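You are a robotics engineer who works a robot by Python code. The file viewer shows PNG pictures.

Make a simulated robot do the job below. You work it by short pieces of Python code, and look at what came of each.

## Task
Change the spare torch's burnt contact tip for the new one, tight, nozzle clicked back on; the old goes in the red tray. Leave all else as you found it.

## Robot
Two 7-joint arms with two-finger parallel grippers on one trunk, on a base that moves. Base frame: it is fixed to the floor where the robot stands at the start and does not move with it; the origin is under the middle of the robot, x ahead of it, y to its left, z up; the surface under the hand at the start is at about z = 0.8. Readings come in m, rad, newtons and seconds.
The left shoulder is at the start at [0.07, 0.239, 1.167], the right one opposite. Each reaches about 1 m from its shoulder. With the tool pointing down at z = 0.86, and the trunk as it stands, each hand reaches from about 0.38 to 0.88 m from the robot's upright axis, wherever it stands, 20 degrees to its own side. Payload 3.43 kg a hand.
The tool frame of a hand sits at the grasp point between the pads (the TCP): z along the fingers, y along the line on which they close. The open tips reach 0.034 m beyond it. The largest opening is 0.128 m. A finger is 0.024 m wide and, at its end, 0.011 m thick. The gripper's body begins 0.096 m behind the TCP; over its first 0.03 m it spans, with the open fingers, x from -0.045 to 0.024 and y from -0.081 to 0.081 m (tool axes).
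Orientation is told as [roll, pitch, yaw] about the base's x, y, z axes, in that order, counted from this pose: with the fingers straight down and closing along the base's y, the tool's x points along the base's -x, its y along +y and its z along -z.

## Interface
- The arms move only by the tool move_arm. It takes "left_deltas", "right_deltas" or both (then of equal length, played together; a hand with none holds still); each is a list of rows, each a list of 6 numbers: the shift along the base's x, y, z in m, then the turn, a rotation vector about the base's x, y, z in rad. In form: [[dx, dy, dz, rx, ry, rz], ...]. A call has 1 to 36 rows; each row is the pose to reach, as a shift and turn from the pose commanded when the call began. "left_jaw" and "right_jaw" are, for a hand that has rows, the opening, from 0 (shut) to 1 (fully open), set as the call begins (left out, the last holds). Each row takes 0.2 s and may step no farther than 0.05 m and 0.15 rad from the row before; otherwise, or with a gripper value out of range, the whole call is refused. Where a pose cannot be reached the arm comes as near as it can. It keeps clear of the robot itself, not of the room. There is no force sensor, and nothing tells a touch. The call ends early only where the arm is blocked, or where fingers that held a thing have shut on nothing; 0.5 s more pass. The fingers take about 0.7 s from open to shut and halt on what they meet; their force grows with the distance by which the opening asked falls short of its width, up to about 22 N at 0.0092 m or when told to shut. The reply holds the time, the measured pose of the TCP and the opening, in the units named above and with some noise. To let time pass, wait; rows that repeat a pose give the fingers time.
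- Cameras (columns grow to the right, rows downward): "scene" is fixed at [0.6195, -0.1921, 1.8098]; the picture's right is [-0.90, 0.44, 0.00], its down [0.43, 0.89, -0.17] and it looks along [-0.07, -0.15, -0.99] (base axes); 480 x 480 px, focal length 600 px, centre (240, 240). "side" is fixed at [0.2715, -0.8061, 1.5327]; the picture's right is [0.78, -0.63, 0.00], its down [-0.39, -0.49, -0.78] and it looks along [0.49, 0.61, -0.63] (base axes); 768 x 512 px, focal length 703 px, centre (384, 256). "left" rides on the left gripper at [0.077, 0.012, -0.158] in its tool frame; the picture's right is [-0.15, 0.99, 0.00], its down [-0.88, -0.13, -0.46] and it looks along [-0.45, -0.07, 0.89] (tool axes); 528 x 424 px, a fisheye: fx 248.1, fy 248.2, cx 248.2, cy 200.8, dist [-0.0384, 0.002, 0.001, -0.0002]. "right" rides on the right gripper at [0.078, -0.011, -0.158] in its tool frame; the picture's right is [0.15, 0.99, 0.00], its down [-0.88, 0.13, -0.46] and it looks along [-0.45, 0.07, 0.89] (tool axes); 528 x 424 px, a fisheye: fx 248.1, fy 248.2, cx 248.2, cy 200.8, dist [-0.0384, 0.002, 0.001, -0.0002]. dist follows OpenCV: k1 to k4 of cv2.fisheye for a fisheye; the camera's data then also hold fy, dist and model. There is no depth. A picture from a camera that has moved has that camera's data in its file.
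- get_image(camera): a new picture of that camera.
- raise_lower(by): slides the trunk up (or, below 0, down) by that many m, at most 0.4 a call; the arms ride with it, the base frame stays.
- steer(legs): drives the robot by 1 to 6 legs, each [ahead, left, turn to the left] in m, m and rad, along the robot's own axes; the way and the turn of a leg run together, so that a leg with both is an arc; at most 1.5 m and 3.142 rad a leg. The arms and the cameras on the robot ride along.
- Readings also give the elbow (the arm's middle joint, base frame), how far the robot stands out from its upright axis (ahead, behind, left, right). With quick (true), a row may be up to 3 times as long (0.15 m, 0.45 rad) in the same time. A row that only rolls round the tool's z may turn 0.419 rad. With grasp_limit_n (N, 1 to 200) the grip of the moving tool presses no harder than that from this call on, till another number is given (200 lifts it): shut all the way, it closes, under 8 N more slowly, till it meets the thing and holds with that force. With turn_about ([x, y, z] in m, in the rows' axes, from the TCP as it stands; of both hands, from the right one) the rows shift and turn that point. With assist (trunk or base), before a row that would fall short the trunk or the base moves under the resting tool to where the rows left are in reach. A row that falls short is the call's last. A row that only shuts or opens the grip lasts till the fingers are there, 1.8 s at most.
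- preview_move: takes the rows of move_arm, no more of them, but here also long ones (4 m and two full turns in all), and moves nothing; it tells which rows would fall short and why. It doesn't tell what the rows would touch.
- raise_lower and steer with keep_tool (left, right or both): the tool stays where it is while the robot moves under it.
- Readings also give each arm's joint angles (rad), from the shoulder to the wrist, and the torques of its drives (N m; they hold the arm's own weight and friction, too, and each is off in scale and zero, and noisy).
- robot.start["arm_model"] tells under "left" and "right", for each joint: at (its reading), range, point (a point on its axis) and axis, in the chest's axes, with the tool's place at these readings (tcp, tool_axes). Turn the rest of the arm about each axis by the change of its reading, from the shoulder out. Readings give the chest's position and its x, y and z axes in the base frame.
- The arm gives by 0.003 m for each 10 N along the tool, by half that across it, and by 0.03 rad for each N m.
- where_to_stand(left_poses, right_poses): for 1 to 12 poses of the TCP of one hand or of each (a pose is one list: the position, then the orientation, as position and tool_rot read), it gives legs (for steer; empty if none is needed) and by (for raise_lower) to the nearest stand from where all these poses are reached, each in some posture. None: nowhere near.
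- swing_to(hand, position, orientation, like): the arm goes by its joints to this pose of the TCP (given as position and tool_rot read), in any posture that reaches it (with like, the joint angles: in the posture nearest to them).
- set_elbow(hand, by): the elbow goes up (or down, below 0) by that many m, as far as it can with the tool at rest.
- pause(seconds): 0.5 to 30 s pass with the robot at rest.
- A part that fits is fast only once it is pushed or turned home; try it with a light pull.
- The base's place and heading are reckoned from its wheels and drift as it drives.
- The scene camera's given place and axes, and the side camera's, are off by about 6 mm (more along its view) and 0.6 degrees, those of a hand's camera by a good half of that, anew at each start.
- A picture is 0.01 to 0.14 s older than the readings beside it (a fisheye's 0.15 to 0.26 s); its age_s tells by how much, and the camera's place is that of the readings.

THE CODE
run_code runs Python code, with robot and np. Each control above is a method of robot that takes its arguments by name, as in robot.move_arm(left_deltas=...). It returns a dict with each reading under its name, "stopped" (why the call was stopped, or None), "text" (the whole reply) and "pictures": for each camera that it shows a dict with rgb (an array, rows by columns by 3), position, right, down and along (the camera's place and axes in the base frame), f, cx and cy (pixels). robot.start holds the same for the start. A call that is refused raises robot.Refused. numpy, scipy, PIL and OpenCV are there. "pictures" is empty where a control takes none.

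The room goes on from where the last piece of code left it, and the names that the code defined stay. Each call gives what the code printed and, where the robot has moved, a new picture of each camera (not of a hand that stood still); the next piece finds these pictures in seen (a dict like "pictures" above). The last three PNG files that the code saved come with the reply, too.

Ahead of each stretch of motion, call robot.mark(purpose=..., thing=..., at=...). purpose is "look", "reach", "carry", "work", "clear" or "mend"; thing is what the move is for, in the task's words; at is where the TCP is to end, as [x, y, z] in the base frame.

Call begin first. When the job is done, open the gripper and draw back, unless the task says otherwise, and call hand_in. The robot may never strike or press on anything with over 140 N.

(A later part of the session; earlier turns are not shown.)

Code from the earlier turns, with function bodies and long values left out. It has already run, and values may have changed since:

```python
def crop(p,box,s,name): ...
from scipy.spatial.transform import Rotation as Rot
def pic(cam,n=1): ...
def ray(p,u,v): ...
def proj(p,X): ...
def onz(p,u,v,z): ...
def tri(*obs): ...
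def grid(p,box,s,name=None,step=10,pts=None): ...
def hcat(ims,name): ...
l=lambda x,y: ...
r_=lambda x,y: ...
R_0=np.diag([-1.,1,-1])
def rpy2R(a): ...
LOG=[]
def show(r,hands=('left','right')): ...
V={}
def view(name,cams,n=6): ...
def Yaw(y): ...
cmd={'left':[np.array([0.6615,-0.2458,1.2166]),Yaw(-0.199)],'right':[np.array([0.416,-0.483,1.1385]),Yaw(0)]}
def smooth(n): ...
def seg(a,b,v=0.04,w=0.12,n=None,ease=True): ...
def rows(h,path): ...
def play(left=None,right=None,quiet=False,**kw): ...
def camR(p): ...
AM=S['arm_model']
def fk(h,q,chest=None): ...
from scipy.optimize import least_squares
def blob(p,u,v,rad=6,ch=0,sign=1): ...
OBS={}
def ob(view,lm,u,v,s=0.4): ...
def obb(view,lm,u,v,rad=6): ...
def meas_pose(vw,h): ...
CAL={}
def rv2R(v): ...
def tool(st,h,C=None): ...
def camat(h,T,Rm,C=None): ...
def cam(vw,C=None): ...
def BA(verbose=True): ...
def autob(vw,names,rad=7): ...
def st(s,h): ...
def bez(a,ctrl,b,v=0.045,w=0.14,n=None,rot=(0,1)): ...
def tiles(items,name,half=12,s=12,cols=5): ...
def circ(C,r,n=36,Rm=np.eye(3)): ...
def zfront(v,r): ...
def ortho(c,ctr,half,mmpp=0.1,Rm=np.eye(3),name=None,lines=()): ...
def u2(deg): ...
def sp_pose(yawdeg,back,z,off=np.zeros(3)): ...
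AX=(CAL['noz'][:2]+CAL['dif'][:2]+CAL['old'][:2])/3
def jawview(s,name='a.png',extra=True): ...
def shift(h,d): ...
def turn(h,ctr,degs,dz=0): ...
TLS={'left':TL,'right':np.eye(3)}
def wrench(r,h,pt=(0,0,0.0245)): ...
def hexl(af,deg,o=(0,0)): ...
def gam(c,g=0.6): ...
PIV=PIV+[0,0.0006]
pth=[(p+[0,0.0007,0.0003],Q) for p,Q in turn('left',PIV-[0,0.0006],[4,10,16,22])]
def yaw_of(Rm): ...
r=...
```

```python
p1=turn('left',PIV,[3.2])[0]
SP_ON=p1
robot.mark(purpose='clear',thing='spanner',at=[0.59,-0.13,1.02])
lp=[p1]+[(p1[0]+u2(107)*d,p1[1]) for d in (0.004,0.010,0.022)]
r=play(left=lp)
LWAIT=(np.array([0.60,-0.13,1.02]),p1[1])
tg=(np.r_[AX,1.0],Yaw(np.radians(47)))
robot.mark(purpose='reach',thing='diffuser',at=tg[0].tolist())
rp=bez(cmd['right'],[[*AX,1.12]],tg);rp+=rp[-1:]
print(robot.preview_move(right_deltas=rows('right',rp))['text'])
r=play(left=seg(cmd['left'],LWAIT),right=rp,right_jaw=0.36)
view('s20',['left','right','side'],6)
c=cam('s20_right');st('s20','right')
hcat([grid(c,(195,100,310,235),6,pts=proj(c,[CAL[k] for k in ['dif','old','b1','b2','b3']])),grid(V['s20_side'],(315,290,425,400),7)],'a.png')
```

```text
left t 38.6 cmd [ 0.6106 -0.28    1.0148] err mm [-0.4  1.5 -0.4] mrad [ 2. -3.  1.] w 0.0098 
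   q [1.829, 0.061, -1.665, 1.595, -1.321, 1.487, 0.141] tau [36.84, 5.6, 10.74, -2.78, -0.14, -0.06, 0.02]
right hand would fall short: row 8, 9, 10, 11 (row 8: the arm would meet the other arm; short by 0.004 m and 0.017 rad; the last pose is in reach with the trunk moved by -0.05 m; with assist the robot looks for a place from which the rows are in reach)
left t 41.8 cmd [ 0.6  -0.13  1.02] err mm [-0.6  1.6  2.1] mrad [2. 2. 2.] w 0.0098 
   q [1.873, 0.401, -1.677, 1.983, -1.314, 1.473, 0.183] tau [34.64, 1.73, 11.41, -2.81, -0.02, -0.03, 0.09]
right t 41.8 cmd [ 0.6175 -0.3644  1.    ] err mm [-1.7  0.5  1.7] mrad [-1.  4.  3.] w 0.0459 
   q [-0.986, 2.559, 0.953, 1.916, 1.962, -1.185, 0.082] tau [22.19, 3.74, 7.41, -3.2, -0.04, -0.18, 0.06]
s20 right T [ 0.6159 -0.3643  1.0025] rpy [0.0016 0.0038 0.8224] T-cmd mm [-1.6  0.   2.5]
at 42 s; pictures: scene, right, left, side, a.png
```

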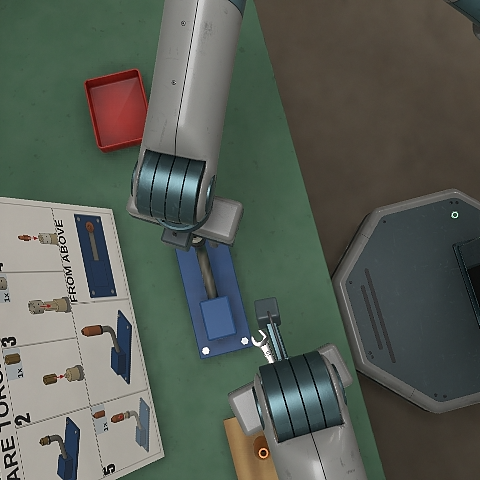

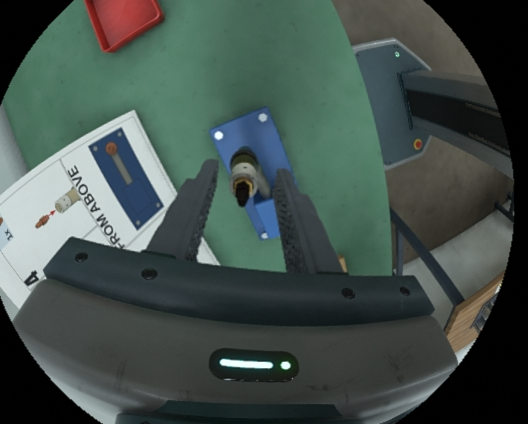

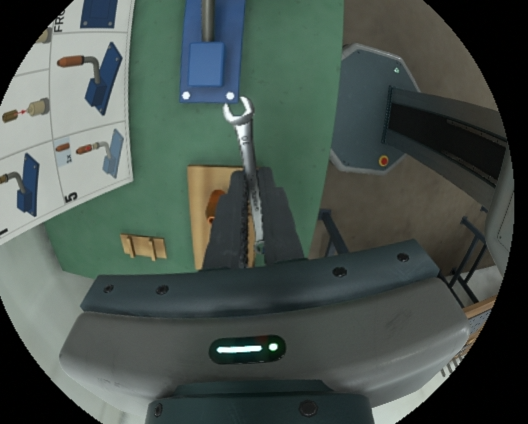

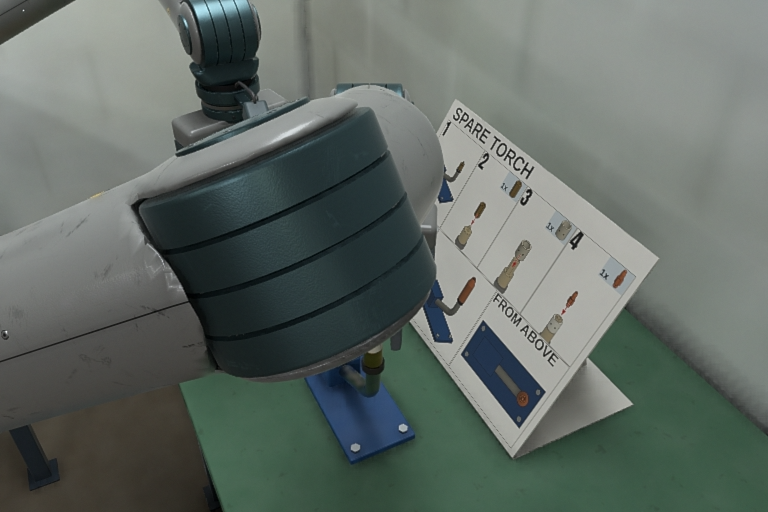

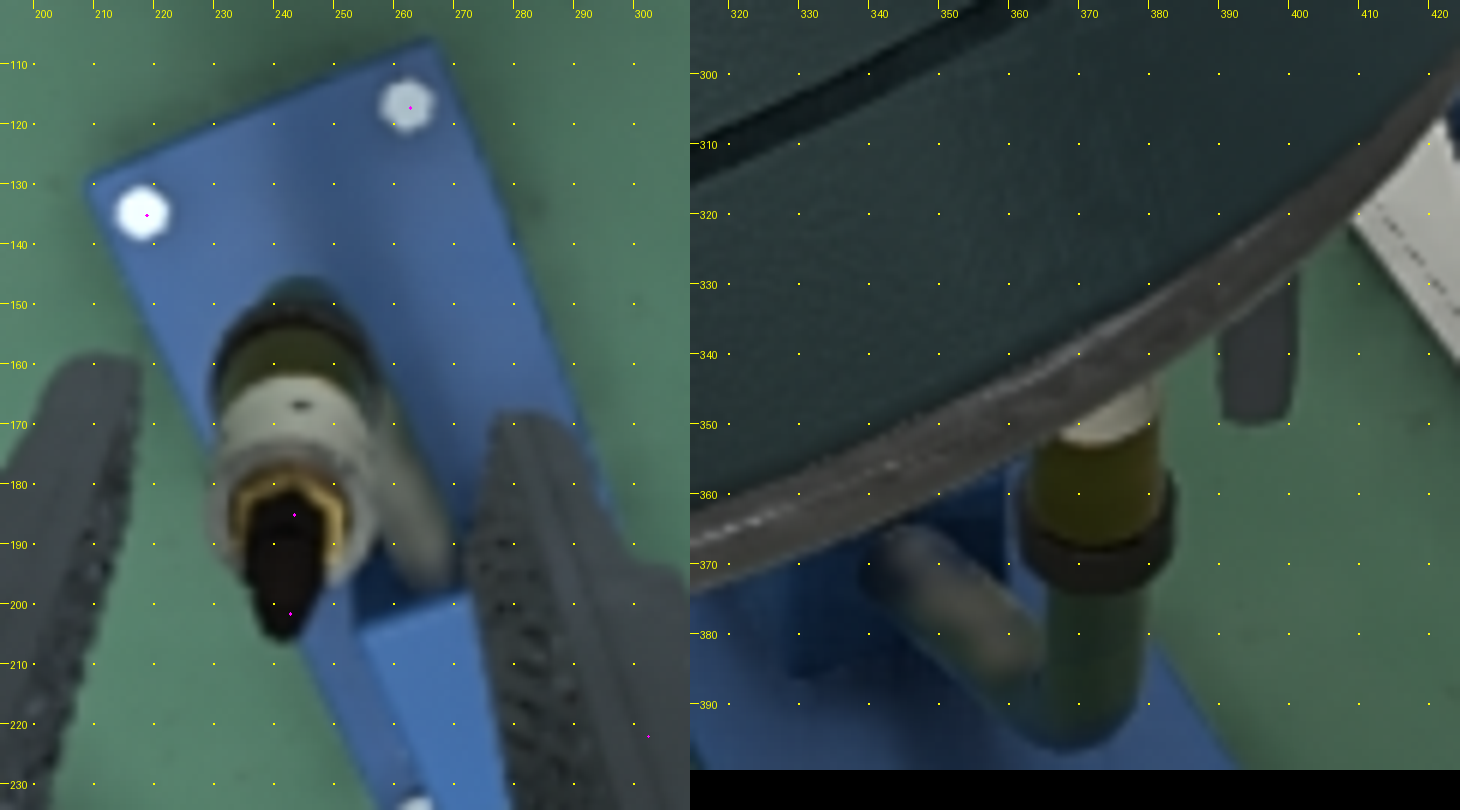

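```python
autob('s20_right',['b1','b2','b4']); autob('s20_left',['b3','b4'])
ob('s20_right','dif',242.7,185.9,.4);ob('s20_right','old',241.6,203,.5)
ob('s20_right',('F','right',1,-1),218.2,158.8,.5);ob('s20_right',('F','right',1,1),276.5,167.3,.5);ob('s20_right',('F','right',-1,1),271.5,193,.8)
BA(); AX=(CAL['noz'][:2]+CAL['dif'][:2]+CAL['old'][:2])/3
st('s20','right'); print(LOG[-1]['right_elbow'])
def Hor(az,tilt=0): return rv2R([0,0,np.radians(az)])@rv2R([0,-np.radians(90-tilt),0])@R_0
print(Hor(47))
for az in (47,107):
    tg=(np.r_[AX,0.973]-0.02*u2(az),Hor(az))
    p=bez(cmd['right'],[[*AX,1.08],tg[0]-0.15*u2(az)],tg)
    print(az,robot.preview_move(right_deltas=rows('right',p))['text'])
def ik(h,T,Rm,q0,r=None,elb=None):
    r=LOG[-1] if r is None else r
    lo,hi=np.array(AM[h]['range']).T
    def f(q):
        p,Q,_=fk(h,q,r); return np.r_[(p-T)*100,Rot.from_matrix(Q@Rm.T).as_rotvec()*20,0.02*(q-q0)]
    s=least_squares(f,np.clip(q0,lo+1e-3,hi-1e-3),bounds=(lo,hi)); return s.x,np.linalg.norm(s.fun[:6])
def elbow(h,q,r=None):
    r=LOG[-1] if r is None else r
    m=AM[h];Rm=np.eye(3);t=np.zeros(3)
    for i in range(3):
        a=np.array(m['axis'][i]);pt=np.array(m['point'][i]);Q=rv2R(a*(q[i]-m['at'][i]));t=t+Rm@(pt-Q@pt);Rm=Rm@Q
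    return np.array(r['chest axes']).T@(Rm@m['point'][3]+t)+r['chest position']
for nm,T,Rm in [('47',np.r_[AX,0.973]-0.02*u2(47),Hor(47)),('107',np.r_[AX,0.973]-0.02*u2(107),Hor(107)),('down',np.r_[AX,1.02],Yaw(.82))]:
    for q0 in (LOG[-1]['right_joint angles'],[0.5,1.6,-0.8,2,1.6,-1.5,0],[0.3,0.8,-0.5,2,1.3,-1.5,0]):
        q,e=ik('right',T,Rm,np.array(q0));print(nm,q.round(2),round(e,3),elbow('right',q))
```

```text
drift [ 0.0008 -0.      0.003 ] +- [0.68 1.07 1.47]
fing [-0.0005  0.0005 -0.0001  0.008 ] +- [0.14 0.25 0.94 6.47]
('cam', 'scene') [ 0.0001  0.0023  0.0052 -0.0093 -0.0076 -0.0011] +- [1.88 2.05 1.62 2.05 1.93 1.37]
('cam', 'side') [ 0.005   0.0035  0.0021 -0.0045 -0.0074  0.001 ] +- [0.98 1.35 1.69 1.61 1.37 1.21]
('cam', 'left') [ 0.0013 -0.0024 -0.002   0.0033  0.0056  0.0028] +- [0.4  0.27 1.07 0.89 1.13 0.91]
('cam', 'right') [-0.0046  0.0034  0.0059  0.0052  0.0001  0.0023] +- [0.48 0.38 1.19 1.53 1.64 1.52]
b1 [ 0.5819 -0.3752  0.8143] +- [0.21 0.22 1.12]
b2 [ 0.6465 -0.389   0.8144] +- [0.22 0.22 1.14]
b3 [ 0.6198 -0.198   0.8143] +- [0.21 0.24 1.12]
b4 [ 0.6846 -0.2118  0.8143] +- [0.21 0.23 1.13]
noz [ 0.6177 -0.364   1.0126] +- [0.25 0.24 1.09]
cBR [ 0.7271 -0.5022  0.804 ] +- [0.81 0.64 1.81]
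cBL [ 0.8165 -0.09    0.8037] +- [0.65 0.68 1.66]
hole [0.63   0.0275 0.8217] +- [0.4  0.42 1.59]
ring [0.9116 0.0393 0.8226] +- [0.74 0.44 1.49]
brd [ 0.707  -0.0999  0.8103] +- [0.48 0.51 1.26]
c0 [ 0.5897 -0.0773  0.8104] +- [0.34 0.36 1.24]
c2 [0.7494 0.117  0.8106] +- [0.49 0.49 1.25]
new [0.6436 0.0973 0.8451] +- [0.65 1.11 2.25]
p1a [0.8278 0.0831 0.8174] +- [0.62 0.47 1.88]
p1b [0.8249 0.0321 0.8165] +- [0.55 0.49 1.65]
p2b [0.8734 0.0219 0.817 ] +- [0.91 0.74 1.76]
r1 [0.8943 0.0172 0.8048] +- [0.89 0.64 1.76]
r0 [0.797  0.0384 0.8035] +- [0.47 0.44 1.58]
pr [0.7831 0.0699 0.8211] +- [0.46 0.44 1.85]
dif [ 0.6179 -0.364   0.9832] +- [0.25 0.27 1.14]
old [ 0.6177 -0.364   1.0111] +- [0.27 0.28 1.21]
  resid ('s3_left', 'b2') [-0.45 -0.02]
  resid ('s3_left', 'noz') [0.09 0.65]
  resid ('s16_left', 'b4') [-0.57 -0.34]
  resid ('s17_left', 'b4') [-0.09 -0.47]
  resid ('s18_left', 'b4') [1.16 0.16]
  resid ('s19_left', 'b4') [2.75 0.67]
cost 154.0168868385514 164
s20 right T [ 0.6154 -0.3641  1.0023] rpy [0.0022 0.0034 0.8229] T-cmd mm [-2.1  0.2  2.3]
[0.393, -0.5909, 1.3538]
[[-0.     -0.7314  0.682 ]
 [-0.      0.682   0.7314]
 [-1.      0.     -0.    ]]
47 right hand would fall short: row 11, 12, 13, 14, 15, 16 (row 11: joint 1 at its end (1 is at the shoulder); short by 0.004 m and 0.035 rad; another posture of the arm reaches the last pose; with assist the robot looks for a place from which the rows are in reach)
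107 right hand would fall short: row 11, 12, 13, 14, 15, 16, 17, 18, 19 (row 11: joint 1, 5 at its end (1 is at the shoulder); short by 0.009 m and 0.087 rad; another posture of the arm reaches the last pose; with assist the robot looks for a place from which the rows are in reach)
47 [-1.15  2.22  0.3   2.11  1.45  0.92 -0.12] 0.0 [ 0.3064 -0.6971  1.2458]
47 [ 0.12  0.74 -0.1   2.11  1.82 -0.68 -0.85] 0.0 [ 0.1328 -0.612   0.8534]
47 [ 0.12  0.45  0.14  2.11  1.64 -1.04 -0.78] 0.0 [ 0.1612 -0.5198  0.7891]
107 [-1.15  2.22  0.85  1.71  2.86 -1.1  -1.8 ] 13.317 [ 0.3165 -0.6886  1.2601]
107 [ 0.77  0.51 -0.39  1.2   2.32 -1.92 -1.3 ] 0.0 [ 0.3621 -0.5688  0.9139]
107 [ 0.74  0.42 -0.21  1.2   2.2  -2.01 -1.22] 0.0 [ 0.3706 -0.5402  0.8959]
down [-0.97  2.55  0.97  1.89  1.99 -1.21  0.06] 0.0 [ 0.3899 -0.5906  1.3611]
down [ 1.39  0.62 -1.05  1.89  1.55 -2.01  0.21] 0.0 [ 0.4328 -0.6091  1.1144]
down [ 1.39  0.62 -1.05  1.89  1.55 -2.01  0.21] 0.0 [ 0.4328 -0.6091  1.1144]
at 42 s; pictures: scene, side
```

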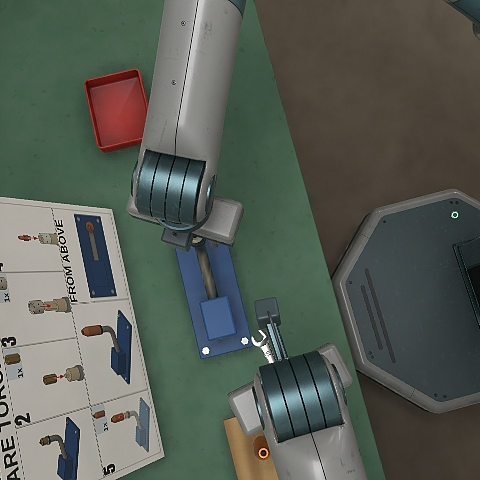

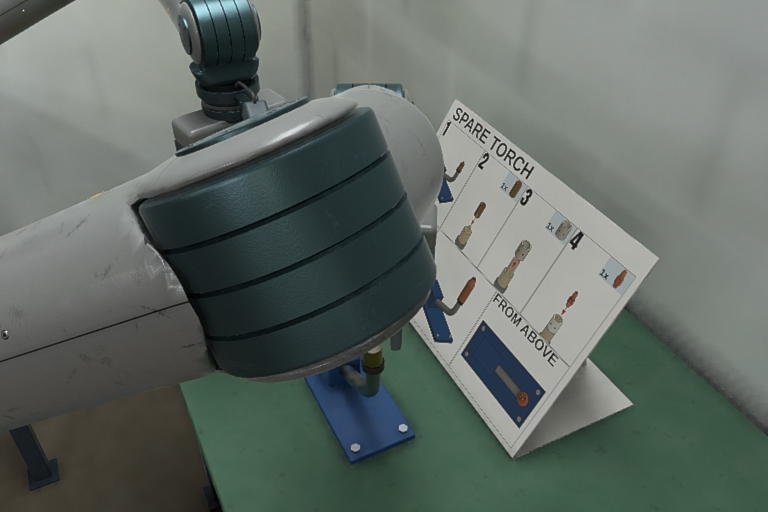

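```python
for k in [('s18_left','b4'),('s19_left','b4'),('s16_left','b4'),('s15_left','b4')]: OBS.pop(k,None)
TR=rv2R([-0.001,-0.003,0]);TLS['right']=TR
def YR(deg): return TR@Yaw(np.radians(deg))
g=np.array([0.6192,-0.3643,0.9975])
r=play(right=[(g,YR(47))]*2,right_jaw=0.0,grasp_limit_n=12)
view('s21',['right'],4); st('s21','right'); print(wrench(r,'right'))
robot.mark(purpose='work',thing='diffuser',at=[0.619,-0.364,1.07])
r=play(right=[(g+[0,0,d],YR(47)) for d in (0.002,0.005,0.009)])
view('s22',['right','side'],4); st('s22','right')
hcat([grid(V['s21_right'],(215,140,275,220),8),grid(V['s22_right'],(215,140,275,220),8),grid(V['s22_side'],(345,320,405,400),8)],'a.png')
```

```text
right t 42.9 cmd [ 0.6192 -0.3643  0.9975] err mm [-2.1 -0.4  2.2] mrad [-0.  2.  3.] w 0.0208 
   q [-0.988, 2.56, 0.949, 1.915, 1.957, -1.18, 0.082] tau [20.54, 5.02, 7.7, -3.68, 0.28, -0.16, 0.09]
s21 right T [ 0.6175 -0.3651  1.    ] rpy [-0.0017  0.0005  0.8229] T-cmd mm [-1.7 -0.8  2.5]
(array([-1.4681,  1.1438,  0.0088]), np.float64(0.007022305040669918))
right t 44.1 cmd [ 0.6192 -0.3643  1.0065] err mm [-1.9 -0.6  2. ] mrad [-0.  4.  3.] w 0.0206 
   q [-0.977, 2.562, 0.955, 1.908, 1.97, -1.192, 0.075] tau [22.08, 5.32, 8.63, -3.92, 0.1, 0.15, 0.09]
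s22 right T [ 0.6173 -0.3649  1.009 ] rpy [-0.0007  0.0015  0.8227] T-cmd mm [-1.9 -0.6  2.5]
at 44 s; pictures: scene, right, side, a.png
```

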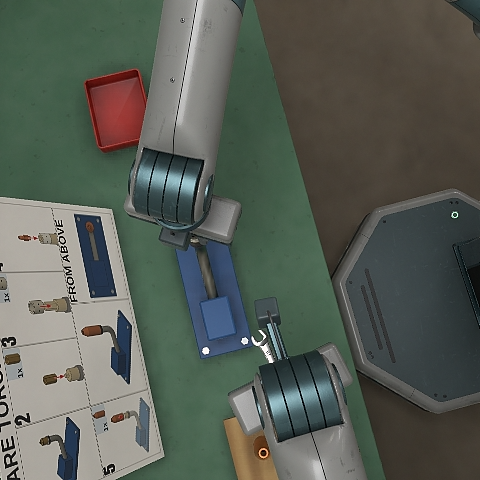

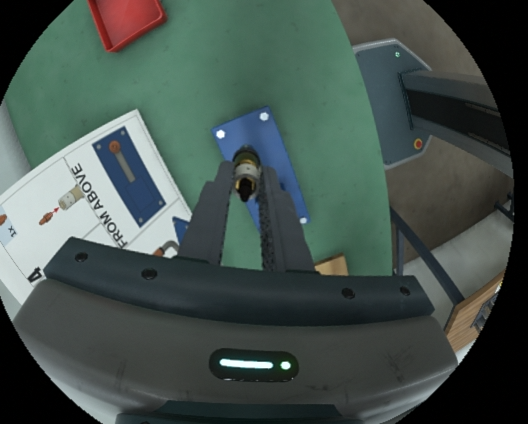

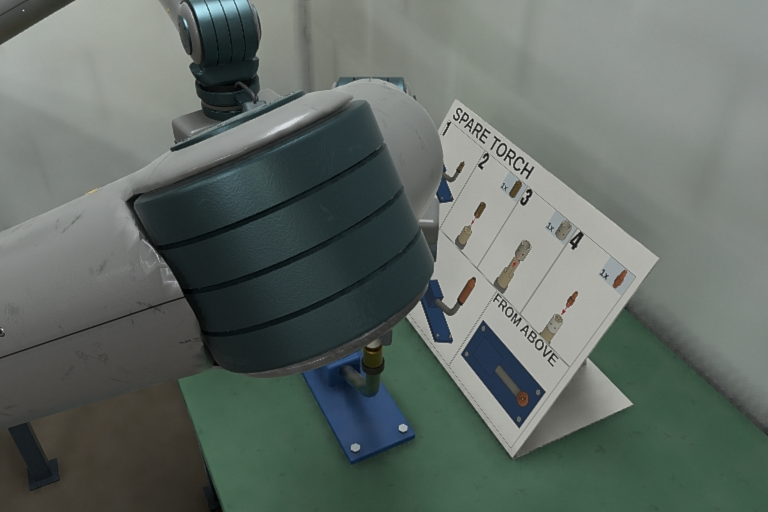

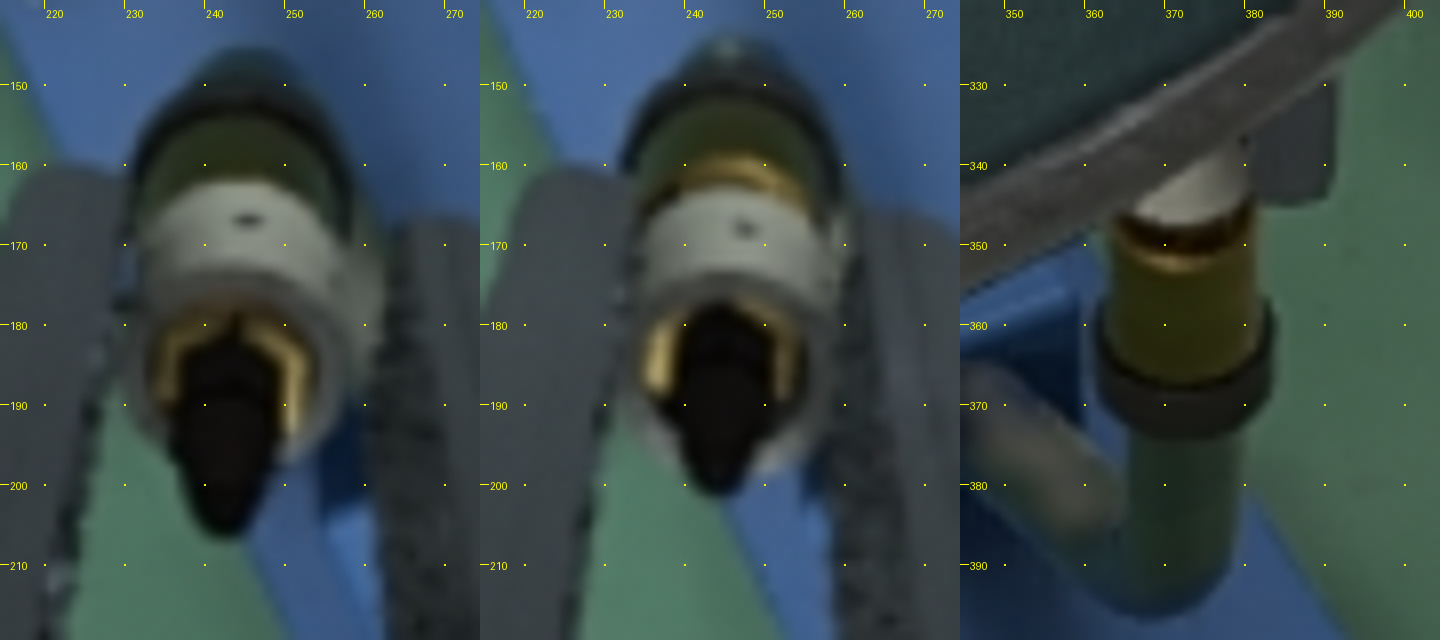

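```python
r=play(right=[(g+[0,0.0004,d],YR(47)) for d in (0.016,0.026,0.04,0.056,0.07)])
view('s23',['right','side'],4); st('s23','right')
DIF=np.array([0.56,-0.48])
p=bez(cmd['right'],[[*DIF,1.07]],(np.r_[DIF,0.85],YR(47)))
print(robot.preview_move(right_deltas=rows('right',p))['text'],r['right_elbow'],r['chest position'])
def fam(h,T,Rm,q0,zs):
    lo,hi=np.array(AM[h]['range']).T;q=np.array(q0)
    for z in zs:
        def f(x):
            p,Q,_=fk(h,x,LOG[-1]); return np.r_[(p-T)*100,Rot.from_matrix(Q@Rm.T).as_rotvec()*20,(elbow(h,x)[2]-z)*10]
        s=least_squares(f,np.clip(q,lo+1e-3,hi-1e-3),bounds=(lo,hi));q=s.x;print('  ',q.round(2),round(np.linalg.norm(s.fun[:6]),2),elbow(h,q).round(3))
print('here');fam('right',*cmd['right'],r['right_joint angles'],[1.38,1.36,1.33,1.3,1.25,1.2])
print('bench');fam('right',np.r_[DIF,.84],YR(47),r['right_joint angles'],[1.3,1.25,1.2,1.15,1.1,1.05,1.0])
print('hor');fam('right',np.r_[AX,0.973]-0.02*u2(47),Hor(47),r['right_joint angles'],[1.25,1.2,1.15,1.1,1.05,1.0,.95])
```

```text
right t 45.6 cmd [ 0.6192 -0.3639  1.0675] err mm [-1.3  0.4  2.3] mrad [1. 3. 3.] w 0.0203 
   q [-0.902, 2.555, 1.007, 1.861, 2.063, -1.295, 0.024] tau [21.22, 5.82, 7.79, -4.64, -0.07, -0.17, -0.02]
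s23 right T [ 0.6183 -0.3634  1.0702] rpy [-0.0002 -0.0001  0.8236] T-cmd mm [-0.9  0.5  2.7]
every row is in reach [0.3755, -0.5893, 1.3848] [0.1033, -0.072, 1.1657]
here
   [-0.91  2.55  1.01  1.85  2.06 -1.29  0.02] 0.0 [ 0.378 -0.588  1.38 ]
   [-0.97  2.52  1.1   1.85  2.01 -1.36  0.05] 0.0 [ 0.382 -0.599  1.36 ]
   [-1.07  2.49  1.24  1.85  1.94 -1.46  0.09] 0.0 [ 0.389 -0.611  1.33 ]
   [-1.15  2.47  1.36  1.85  1.9  -1.53  0.12] 0.0 [ 0.396 -0.618  1.305]
   [-1.15  2.47  1.36  1.85  1.9  -1.53  0.12] 0.02 [ 0.395 -0.618  1.305]
   [-1.15  2.47  1.36  1.85  1.9  -1.53  0.12] 0.04 [ 0.395 -0.618  1.305]
bench
   [-1.07  2.41  0.56  2.    1.68 -0.83  0.02] 0.0 [ 0.367 -0.644  1.3  ]
   [-1.15  2.33  0.7   2.    1.62 -0.95  0.03] 0.01 [ 0.353 -0.664  1.27 ]
   [-1.15  2.33  0.7   2.    1.62 -0.95  0.03] 0.04 [ 0.352 -0.664  1.27 ]
   [-1.15  2.33  0.7   2.    1.62 -0.95  0.03] 0.07 [ 0.352 -0.665  1.27 ]
   [-1.15  2.33  0.7   2.    1.62 -0.95  0.03] 0.1 [ 0.351 -0.665  1.27 ]
   [-1.15  2.33  0.7   2.    1.62 -0.95  0.03] 0.12 [ 0.351 -0.666  1.27 ]
   [-1.15  2.33  0.7   2.    1.62 -0.95  0.03] 0.15 [ 0.351 -0.666  1.27 ]
hor
   [-1.15  2.23  0.28  2.11  1.46  0.95 -0.12] 0.0 [ 0.311 -0.694  1.25 ]
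   [-1.15  2.21  0.31  2.11  1.45  0.92 -0.12] 0.06 [ 0.305 -0.698  1.246]
   [-1.15  2.21  0.31  2.11  1.45  0.91 -0.11] 0.13 [ 0.303 -0.699  1.245]
   [-1.15  2.2   0.32  2.11  1.44  0.9  -0.11] 0.19 [ 0.3   -0.7    1.244]
   [-1.15  2.19  0.32  2.11  1.44  0.89 -0.11] 0.25 [ 0.298 -0.701  1.244]
   [-1.15  2.19  0.33  2.11  1.44  0.88 -0.11] 0.31 [ 0.296 -0.702  1.243]
   [-1.15  2.18  0.34  2.12  1.43  0.87 -0.11] 0.36 [ 0.294 -0.703  1.242]
at 46 s; pictures: scene, right, side
```

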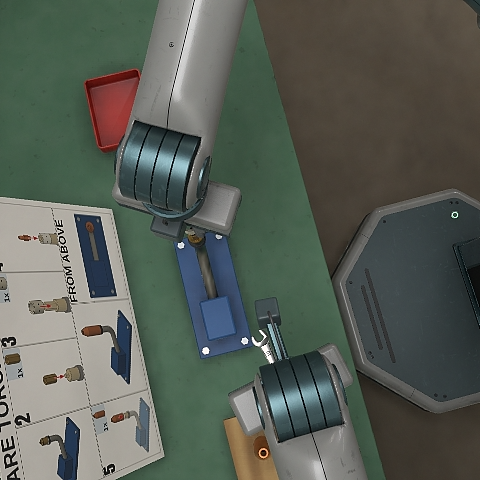

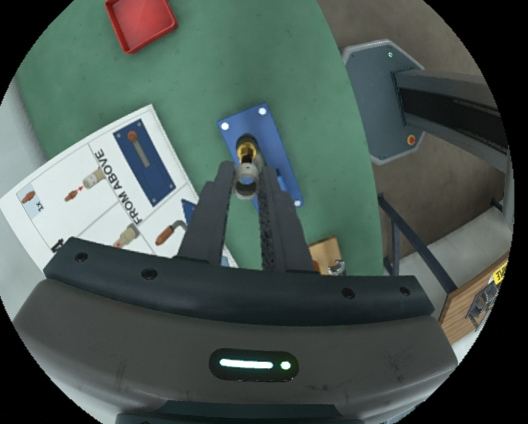

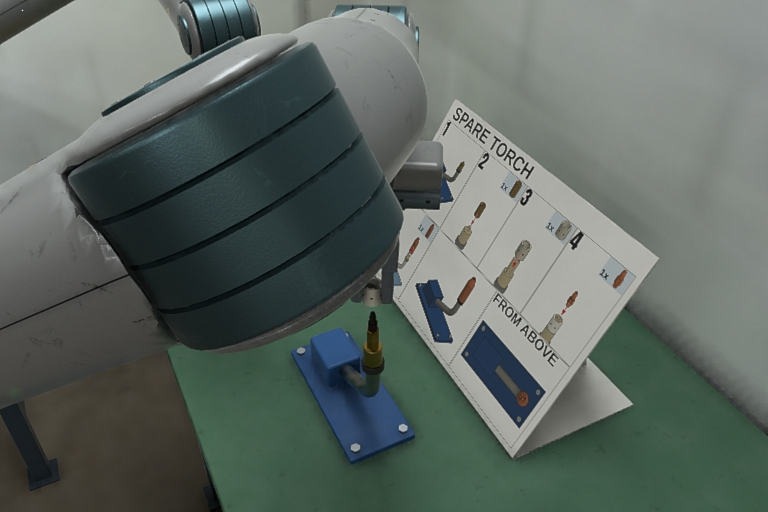

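```python
autob('s23_right',['b1','b2']);autob('s22_right',['b1','b2']);autob('s21_right',['b1','b2']);autob('s23_side',['b3']);BA(False)
robot.mark(purpose='carry',thing='diffuser',at=[0.56,-0.48,0.841])
p=bez(cmd['right'],[[*DIF,1.07]],(np.r_[DIF,0.848],YR(47)))+[(np.r_[DIF,z],YR(47)) for z in (0.843,0.840)]
r=play(right=p)
view('s24',['right','side','scene'],6); st('s24','right')
print(onz(cam('s23_side'),351,463.8,0.80),onz(cam('s23_side'),350.5,459.3,0.808),[onz(cam('s20_right'),266.8,105.5,z) for z in (.808,.81)])
hcat([grid(V['s23_right'],(215,140,275,220),8),grid(V['s24_right'],(215,140,275,220),8),grid(V['s23_side'],(345,280,405,380),8)],'a.png')
```

```text
right t 48.2 cmd [ 0.56 -0.48  0.84] err mm [-3.7  1.4 -0.7] mrad [1. 3. 3.] w 0.0203 
   q [-1.115, 2.365, 0.644, 2.016, 1.634, -0.906, 0.044] tau [19.42, 6.56, 5.67, -0.58, -0.27, 0.03, 0.2]
s24 right T [ 0.5561 -0.4792  0.8396] rpy [-0.0007  0.0007  0.8228] T-cmd mm [-3.9  0.8 -0.4]
[ 0.5696 -0.3834  0.8   ] [ 0.5698 -0.3825  0.808 ] [array([ 0.5676, -0.3848,  0.808 ]), array([ 0.5676, -0.385 ,  0.81  ])]
at 48 s; pictures: scene, right, side, a.png
```

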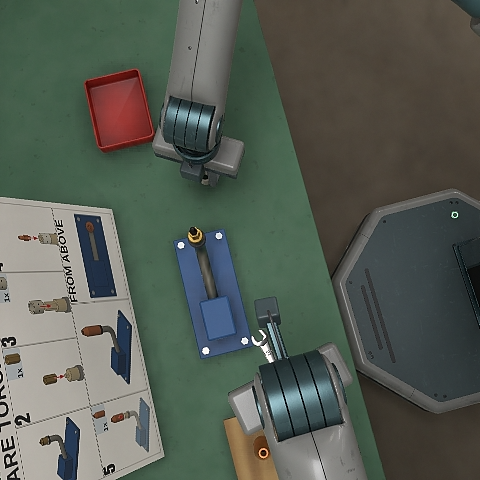

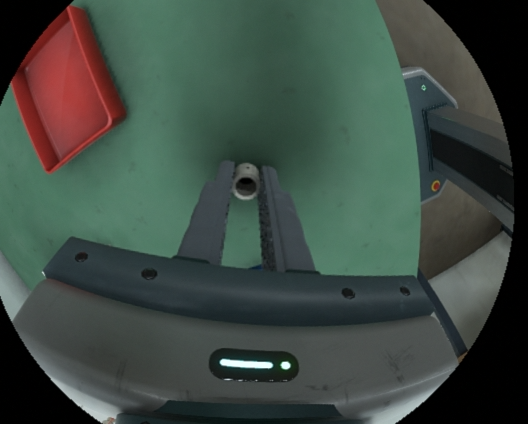

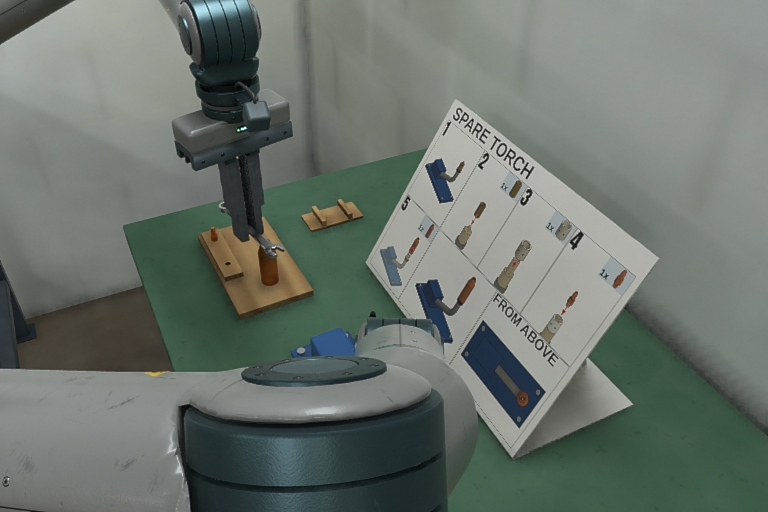

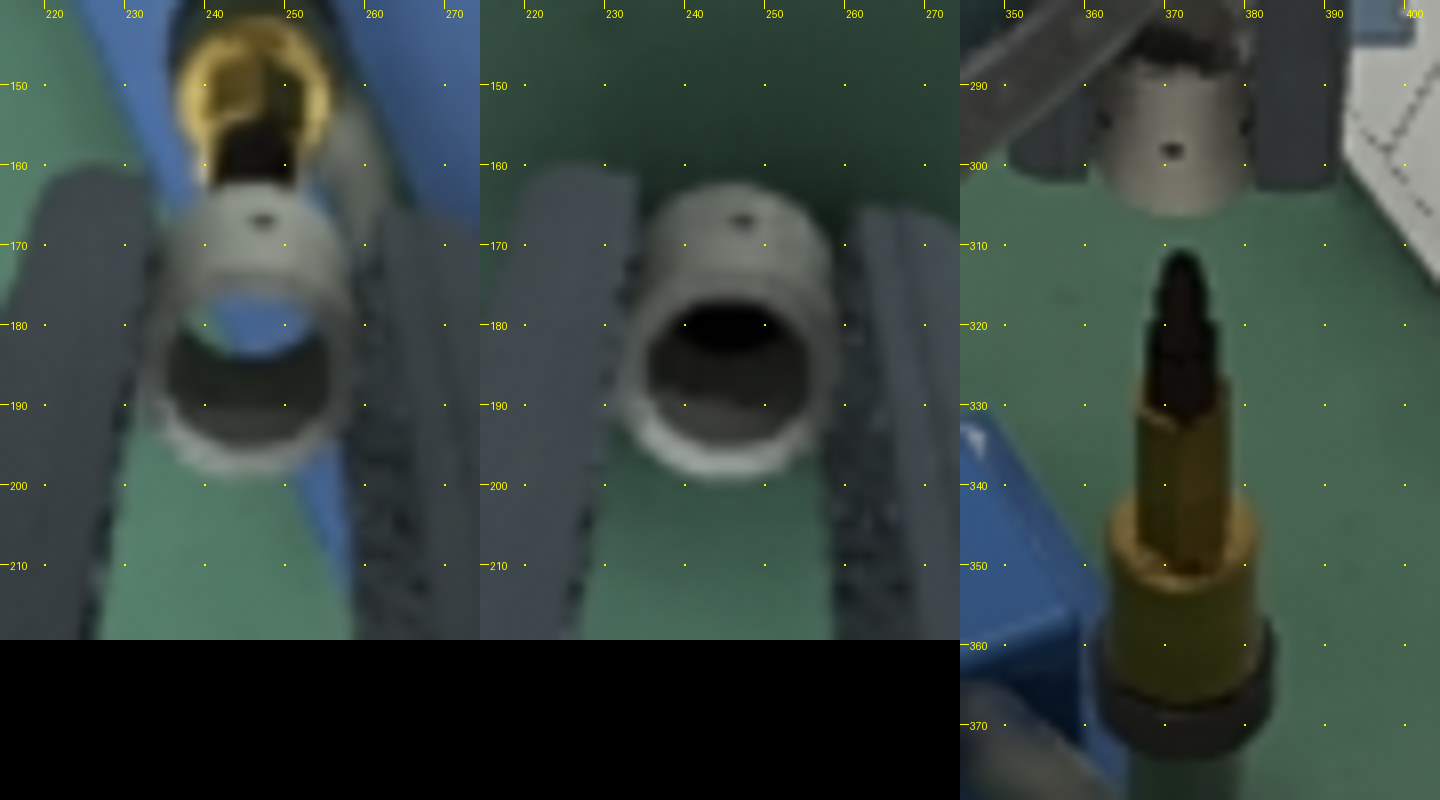

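```python
DIF_T=tool('s24','right')[0].copy()
robot.mark(purpose='clear',thing='diffuser',at=[0.56,-0.48,0.9])
r=play(right=[(np.r_[DIF+[-0.001,0.0005],0.839],YR(47))],right_jaw=0.3)
HG=np.r_[AX,0.973]-0.02*u2(47)
for back,z in [(0.05,0.975),(0.1,0.98),(0.15,1.0),(0.12,1.05)]:
    pre=(np.r_[(HG-back*u2(47))[:2],z],Hor(47))
    a=(np.r_[DIF,0.875],YR(47))
    p=[a]+bez(a,[[*DIF,0.93]],pre)
    p2=p+seg(pre,(HG,Hor(47)))
    print(back,z,len(p),len(p2),robot.preview_move(right_deltas=rows('right',p2))['text'])
print('hor');fam('right',HG,Hor(47),[1.0,1.3,-1.2,2.1,1.5,0.3,-0.3],[1.2,1.15,1.1,1.05,1.0,.95])
```

```text
right t 48.9 cmd [ 0.559  -0.4795  0.839 ] err mm [-2.  -0.2  0. ] mrad [1. 3. 3.] w 0.0385 
   q [-1.117, 2.365, 0.644, 2.016, 1.632, -0.904, 0.045] tau [19.47, 6.38, 6.24, -0.57, -0.19, -0.17, 0.22]
0.05 0.975 17 19 right hand would fall short: row 13, 14, 15, 16, 17, 18, 19 (row 13: joint 1, 5 at its end (1 is at the shoulder); short by 0.009 m and 0.14 rad; another posture of the arm reaches the last pose; with assist the robot looks for a place from which the rows are in reach)
0.1 0.98 17 21 right hand would fall short: row 13, 14, 15, 16, 17, 18, 19, 20, 21 (row 13: joint 1, 5 at its end (1 is at the shoulder); short by 0.005 m and 0.087 rad; another posture of the arm reaches the last pose; with assist the robot looks for a place from which the rows are in reach)
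0.15 1.0 17 22 every row is in reach
0.12 1.05 17 22 every row is in reach
hor
   [ 1.84  1.08 -2.57  2.11  1.34  0.71 -0.07] 0.0 [ 0.26  -0.724  1.199]
   [ 1.58  1.2  -2.19  2.11  1.19  0.52  0.03] 0.0 [ 0.222 -0.736  1.15 ]
   [ 1.17  1.25 -1.69  2.11  0.94  0.36  0.24] 0.0 [ 0.191 -0.737  1.1  ]
   [ 0.74  1.23 -1.16  2.11  0.46  0.25  0.68] 0.0 [ 0.166 -0.729  1.05 ]
   [ 0.44  1.15 -0.76  2.11 -0.32  0.23  1.41] 0.0 [ 0.148 -0.714  1.   ]
   [ 0.26  1.03 -0.48  2.11 -0.88  0.34  1.93] 0.0 [ 0.135 -0.689  0.95 ]
at 49 s; pictures: scene, right, side
```

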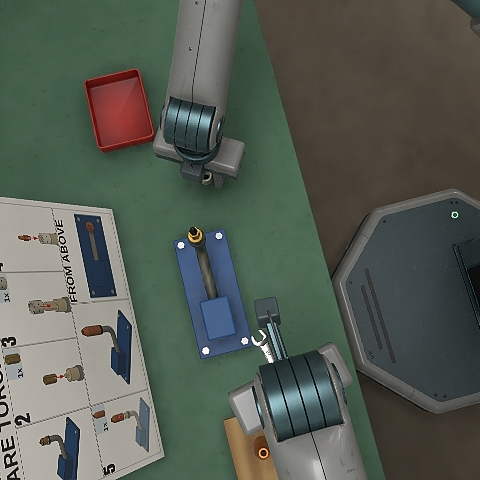

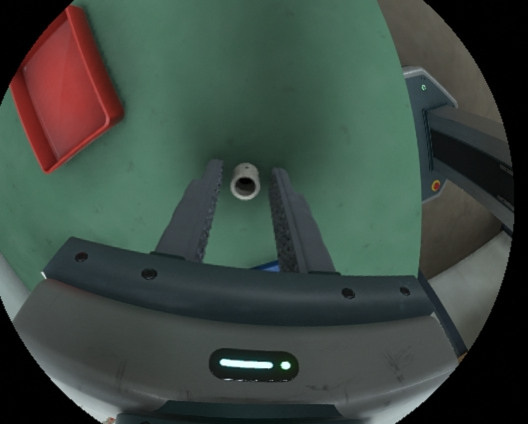

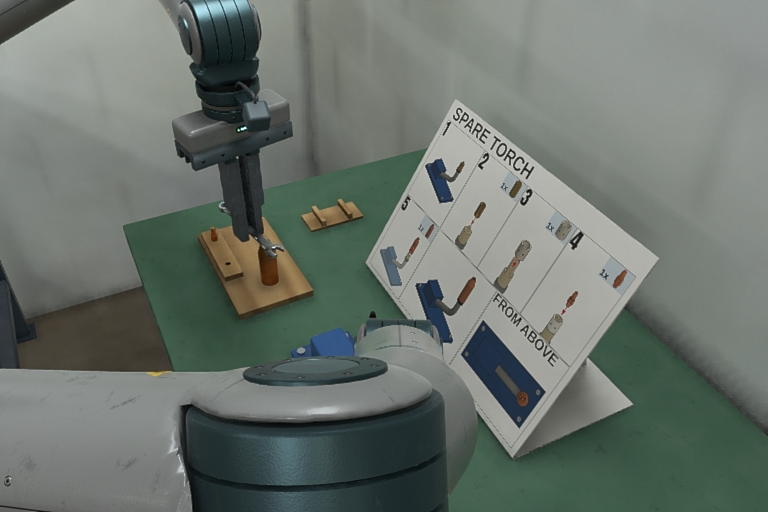

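```python
qa,e=ik('right',np.r_[DIF+[-0.01,-0.01],0.93],YR(47),np.array(LOG[-1]['right_joint angles']));print(qa,e)
for q0 in ([1.17,1.25,-1.69,2.11,.94,.36,.24],[.74,1.23,-1.16,2.11,.46,.25,.68],[0.3,1.0,-0.5,2.11,2.2,-0.4,-1.2]):
    qb,e=ik('right',HG-0.07*u2(47),Hor(47),np.array(q0));print(qb,e)
    for t in np.linspace(0,1,9):
        q=qa+t*(qb-qa);p,Q,_=fk('right',q,LOG[-1]);print('   ',p.round(3),Q[:,2].round(2),elbow('right',q).round(2))
```

```text
[-0.9368  2.2933  0.682   2.0434  1.7886 -1.0607 -0.0631] 8.579060336619416e-06
[ 1.2138  1.4053 -1.7734  2.1142  0.7169  0.4857  0.4428] 2.812192520164876e-05
    [ 0.55 -0.49  0.93] [ 0. -0. -1.] [ 0.31 -0.67  1.32]
    [ 0.556 -0.584  0.955] [ 0.23 -0.05 -0.97] [ 0.23 -0.69  1.35]
    [ 0.544 -0.654  0.971] [ 0.42 -0.06 -0.9 ] [ 0.16 -0.71  1.35]
    [ 0.53  -0.692  0.971] [ 0.59 -0.04 -0.8 ] [ 0.09 -0.72  1.32]
    [ 0.526 -0.693  0.958] [ 0.74  0.04 -0.68] [ 0.05 -0.73  1.27]
    [ 0.535 -0.659  0.945] [ 0.84  0.17 -0.52] [ 0.04 -0.74  1.22]
    [ 0.553 -0.595  0.942] [ 0.88  0.34 -0.34] [ 0.05 -0.74  1.17]
    [ 0.564 -0.514  0.953] [ 0.83  0.54 -0.15] [ 0.08 -0.75  1.14]
    [ 0.556 -0.43   0.973] [ 0.68  0.73 -0.  ] [ 0.13 -0.75  1.13]
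[ 0.6739  1.3958 -1.1651  2.1142  0.4888  0.422   0.6532] 6.688643442795804e-06
    [ 0.55 -0.49  0.93] [ 0. -0. -1.] [ 0.31 -0.67  1.32]
    [ 0.566 -0.568  0.948] [ 0.23 -0.03 -0.97] [ 0.24 -0.69  1.34]
    [ 0.567 -0.628  0.963] [ 0.44 -0.04 -0.9 ] [ 0.18 -0.71  1.33]
    [ 0.563 -0.663  0.969] [ 0.61 -0.02 -0.79] [ 0.12 -0.72  1.31]
    [ 0.56  -0.669  0.966] [ 0.74  0.06 -0.67] [ 0.08 -0.73  1.27]
    [ 0.562 -0.644  0.96 ] [ 0.84  0.18 -0.52] [ 0.06 -0.74  1.22]
    [ 0.567 -0.591  0.957] [ 0.87  0.34 -0.35] [ 0.06 -0.74  1.17]
    [ 0.569 -0.516  0.961] [ 0.83  0.53 -0.17] [ 0.08 -0.74  1.13]
    [ 0.556 -0.43   0.973] [ 0.68  0.73 -0.  ] [ 0.11 -0.74  1.09]
[-0.0535  1.0423 -0.1166  2.1139  2.3687 -0.5085 -1.3056] 2.048481093099266e-05
    [ 0.55 -0.49  0.93] [ 0. -0. -1.] [ 0.31 -0.67  1.32]
    [ 0.53  -0.522  0.939] [ 0.07  0.13 -0.99] [ 0.25 -0.7   1.31]
    [ 0.514 -0.54   0.943] [ 0.16  0.27 -0.95] [ 0.18 -0.73  1.29]
    [ 0.503 -0.545  0.943] [ 0.27  0.41 -0.87] [ 0.13 -0.74  1.25]
    [ 0.499 -0.54   0.942] [ 0.39  0.53 -0.75] [ 0.09 -0.75  1.2 ]
    [ 0.504 -0.524  0.942] [ 0.51  0.62 -0.6 ] [ 0.06 -0.74  1.14]
    [ 0.516 -0.5    0.946] [ 0.6   0.69 -0.41] [ 0.05 -0.73  1.07]
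    [ 0.534 -0.468  0.955] [ 0.66  0.72 -0.21] [ 0.05 -0.71  1.01]
    [ 0.556 -0.43   0.973] [ 0.68  0.73 -0.  ] [ 0.07 -0.68  0.95]
at 49 s; pictures: none, as the robot has not moved
```

```python
view('s25',['right'],4)
r=play(right=[(np.array(p),YR(47)) for p in [(0.559,-0.4795,0.858),(0.556,-0.483,0.895),(0.55,-0.49,0.93)]])
def rpy(Rm): 
    import warnings
    with warnings.catch_warnings():
        warnings.simplefilter('ignore'); return Rot.from_matrix(Rm@R_0).as_euler('xyz').tolist()
AZ=46.5
HG=np.r_[AX,0.973]-0.02*u2(AZ)
pre=HG-0.07*u2(AZ)
print(rpy(Hor(AZ)),np.abs(rpy2R(rpy(Hor(AZ)))-Hor(AZ)).max())
robot.mark(purpose='reach',thing='tip holder',at=HG.tolist())
r=robot.swing_to(hand='right',position=pre.tolist(),orientation=rpy(Hor(AZ)),like=[-0.03,1.08,-0.17,2.11,2.43,-0.48,-1.36]);LOG.append(r)
cmd['right']=[pre.copy(),Hor(AZ)]
print(r['text'])
```

```text
right t 50.1 cmd [ 0.55 -0.49  0.93] err mm [-1.   1.5 -3. ] mrad [2. 2. 3.] w 0.0385 
   q [-0.932, 2.297, 0.674, 2.058, 1.784, -1.052, -0.054] tau [18.57, 9.63, 7.4, -2.39, -0.11, -0.27, 0.04]
[0.8115781021773633, -1.5707963267948963, 0.0] 1.6653345369377348e-16
time_s: 54.1
left_position: [0.5992, -0.1289, 1.0221]
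left_tool_rot: [0.001, 0.0, 1.576]
left_gripper_width: 0.0098
left_joint angles: [1.871, 0.403, -1.679, 1.979, -1.316, 1.473, 0.18]
left_joint torques: [34.31, 1.61, 10.58, -3.21, -0.15, -0.06, 0.03]
left_elbow: [0.6241, 0.2056, 1.2841]
right_position: [0.5564, -0.4308, 0.9735]
right_tool_rot: [1.081, -1.568, -0.267]
right_gripper_width: 0.0385
right_joint angles: [-0.066, 1.045, -0.106, 2.135, 2.344, -0.49, -1.278]
right_joint torques: [7.88, 17.91, 6.82, 4.31, 0.41, 0.11, 0.05]
right_elbow: [0.0654, -0.6865, 0.9478]
trunk travel left (down, up): [-0.647, 0.293]
robot x, y, heading: [0.0989, -0.0763, -0.199]
stands out: [0.571, 0.299, 0.442, 0.697]
chest position: [0.102, -0.0731, 1.1666]
chest axes: [[0.9805, -0.1963, -0.0033], [0.1963, 0.9805, 0.0013], [0.003, -0.0019, 1.0]]
at 54 s; pictures: scene, right, side
```

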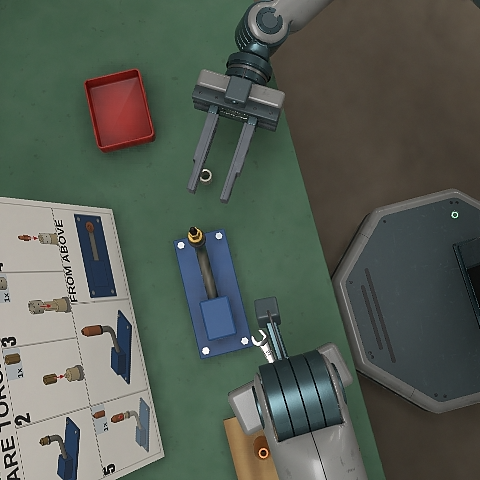

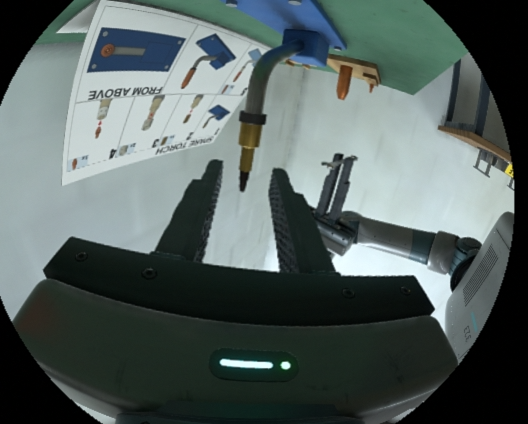

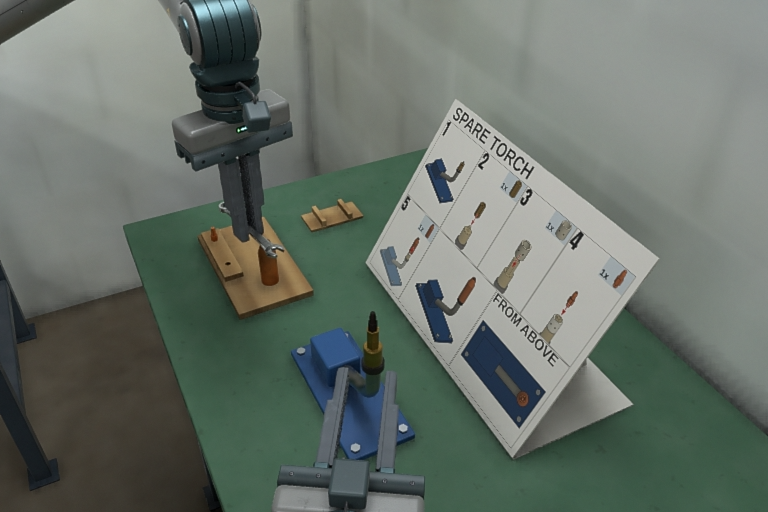

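```python
view('s26',['right','side','scene'],6)
lt=(SP_ON[0]+0.016*u2(107)+[0,0,0.0007],SP_ON[1])
lp=seg(cmd['left'],lt,v=0.035);lp+=lp[-1:]
rp=seg(cmd['right'],(HG,Hor(AZ)),n=len(lp)-1);rp+=rp[-1:]
print(robot.preview_move(left_deltas=rows('left',lp),right_deltas=rows('right',rp))['text'])
r=play(left=lp,right=rp,right_jaw=0.25)
view('s27',['left','right','side'],6)
st('s27','right');jawview('s27')
c=cam('s27_right')
hcat([grid(gam(cam('s26_right')),(215,100,285,220),7,pts=proj(cam('s26_right'),[[*AX,z] for z in (.959,.9868,1.011)])),grid(gam(c),(205,130,295,250),7,pts=proj(c,[[*AX,z] for z in (.959,.9868,1.011)]))],'b.png')
hcat([ortho(gam(cam('s27_left')),[*AX,0.986],0.04,0.1),grid(V['s27_side'],(335,300,410,400),8)],'c.png')
```

```text
every row is in reach
left t 56.0 cmd [ 0.6124 -0.2857  1.0155] err mm [-1.8  1.4  1.7] mrad [2. 2. 2.] w 0.0098 
   q [1.827, 0.049, -1.663, 1.574, -1.319, 1.491, 0.134] tau [37.58, 4.77, 11.72, -3.38, -0.07, -0.13, 0.04]
right t 56.0 cmd [ 0.604  -0.3785  0.973 ] err mm [-1.5 -0.6  1.4] mrad [2. 4. 1.] w 0.0335 
   q [0.239, 1.023, -0.454, 2.131, 2.168, -0.33, -1.114] tau [10.81, 16.37, 7.21, 4.14, 0.29, 0.35, 0.11]
s27 right T [ 0.6025 -0.3784  0.974 ] rpy [ 1.2683 -1.5654 -0.4553] T-cmd mm [-1.5  0.1  1. ]
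s27 yaw 90.2 jaw-axis (lat,along) mm [ 0.0321 17.8061] z 0.9924594125175383
at 56 s; pictures: scene, right, left, side, a.png, b.png, c.png
```

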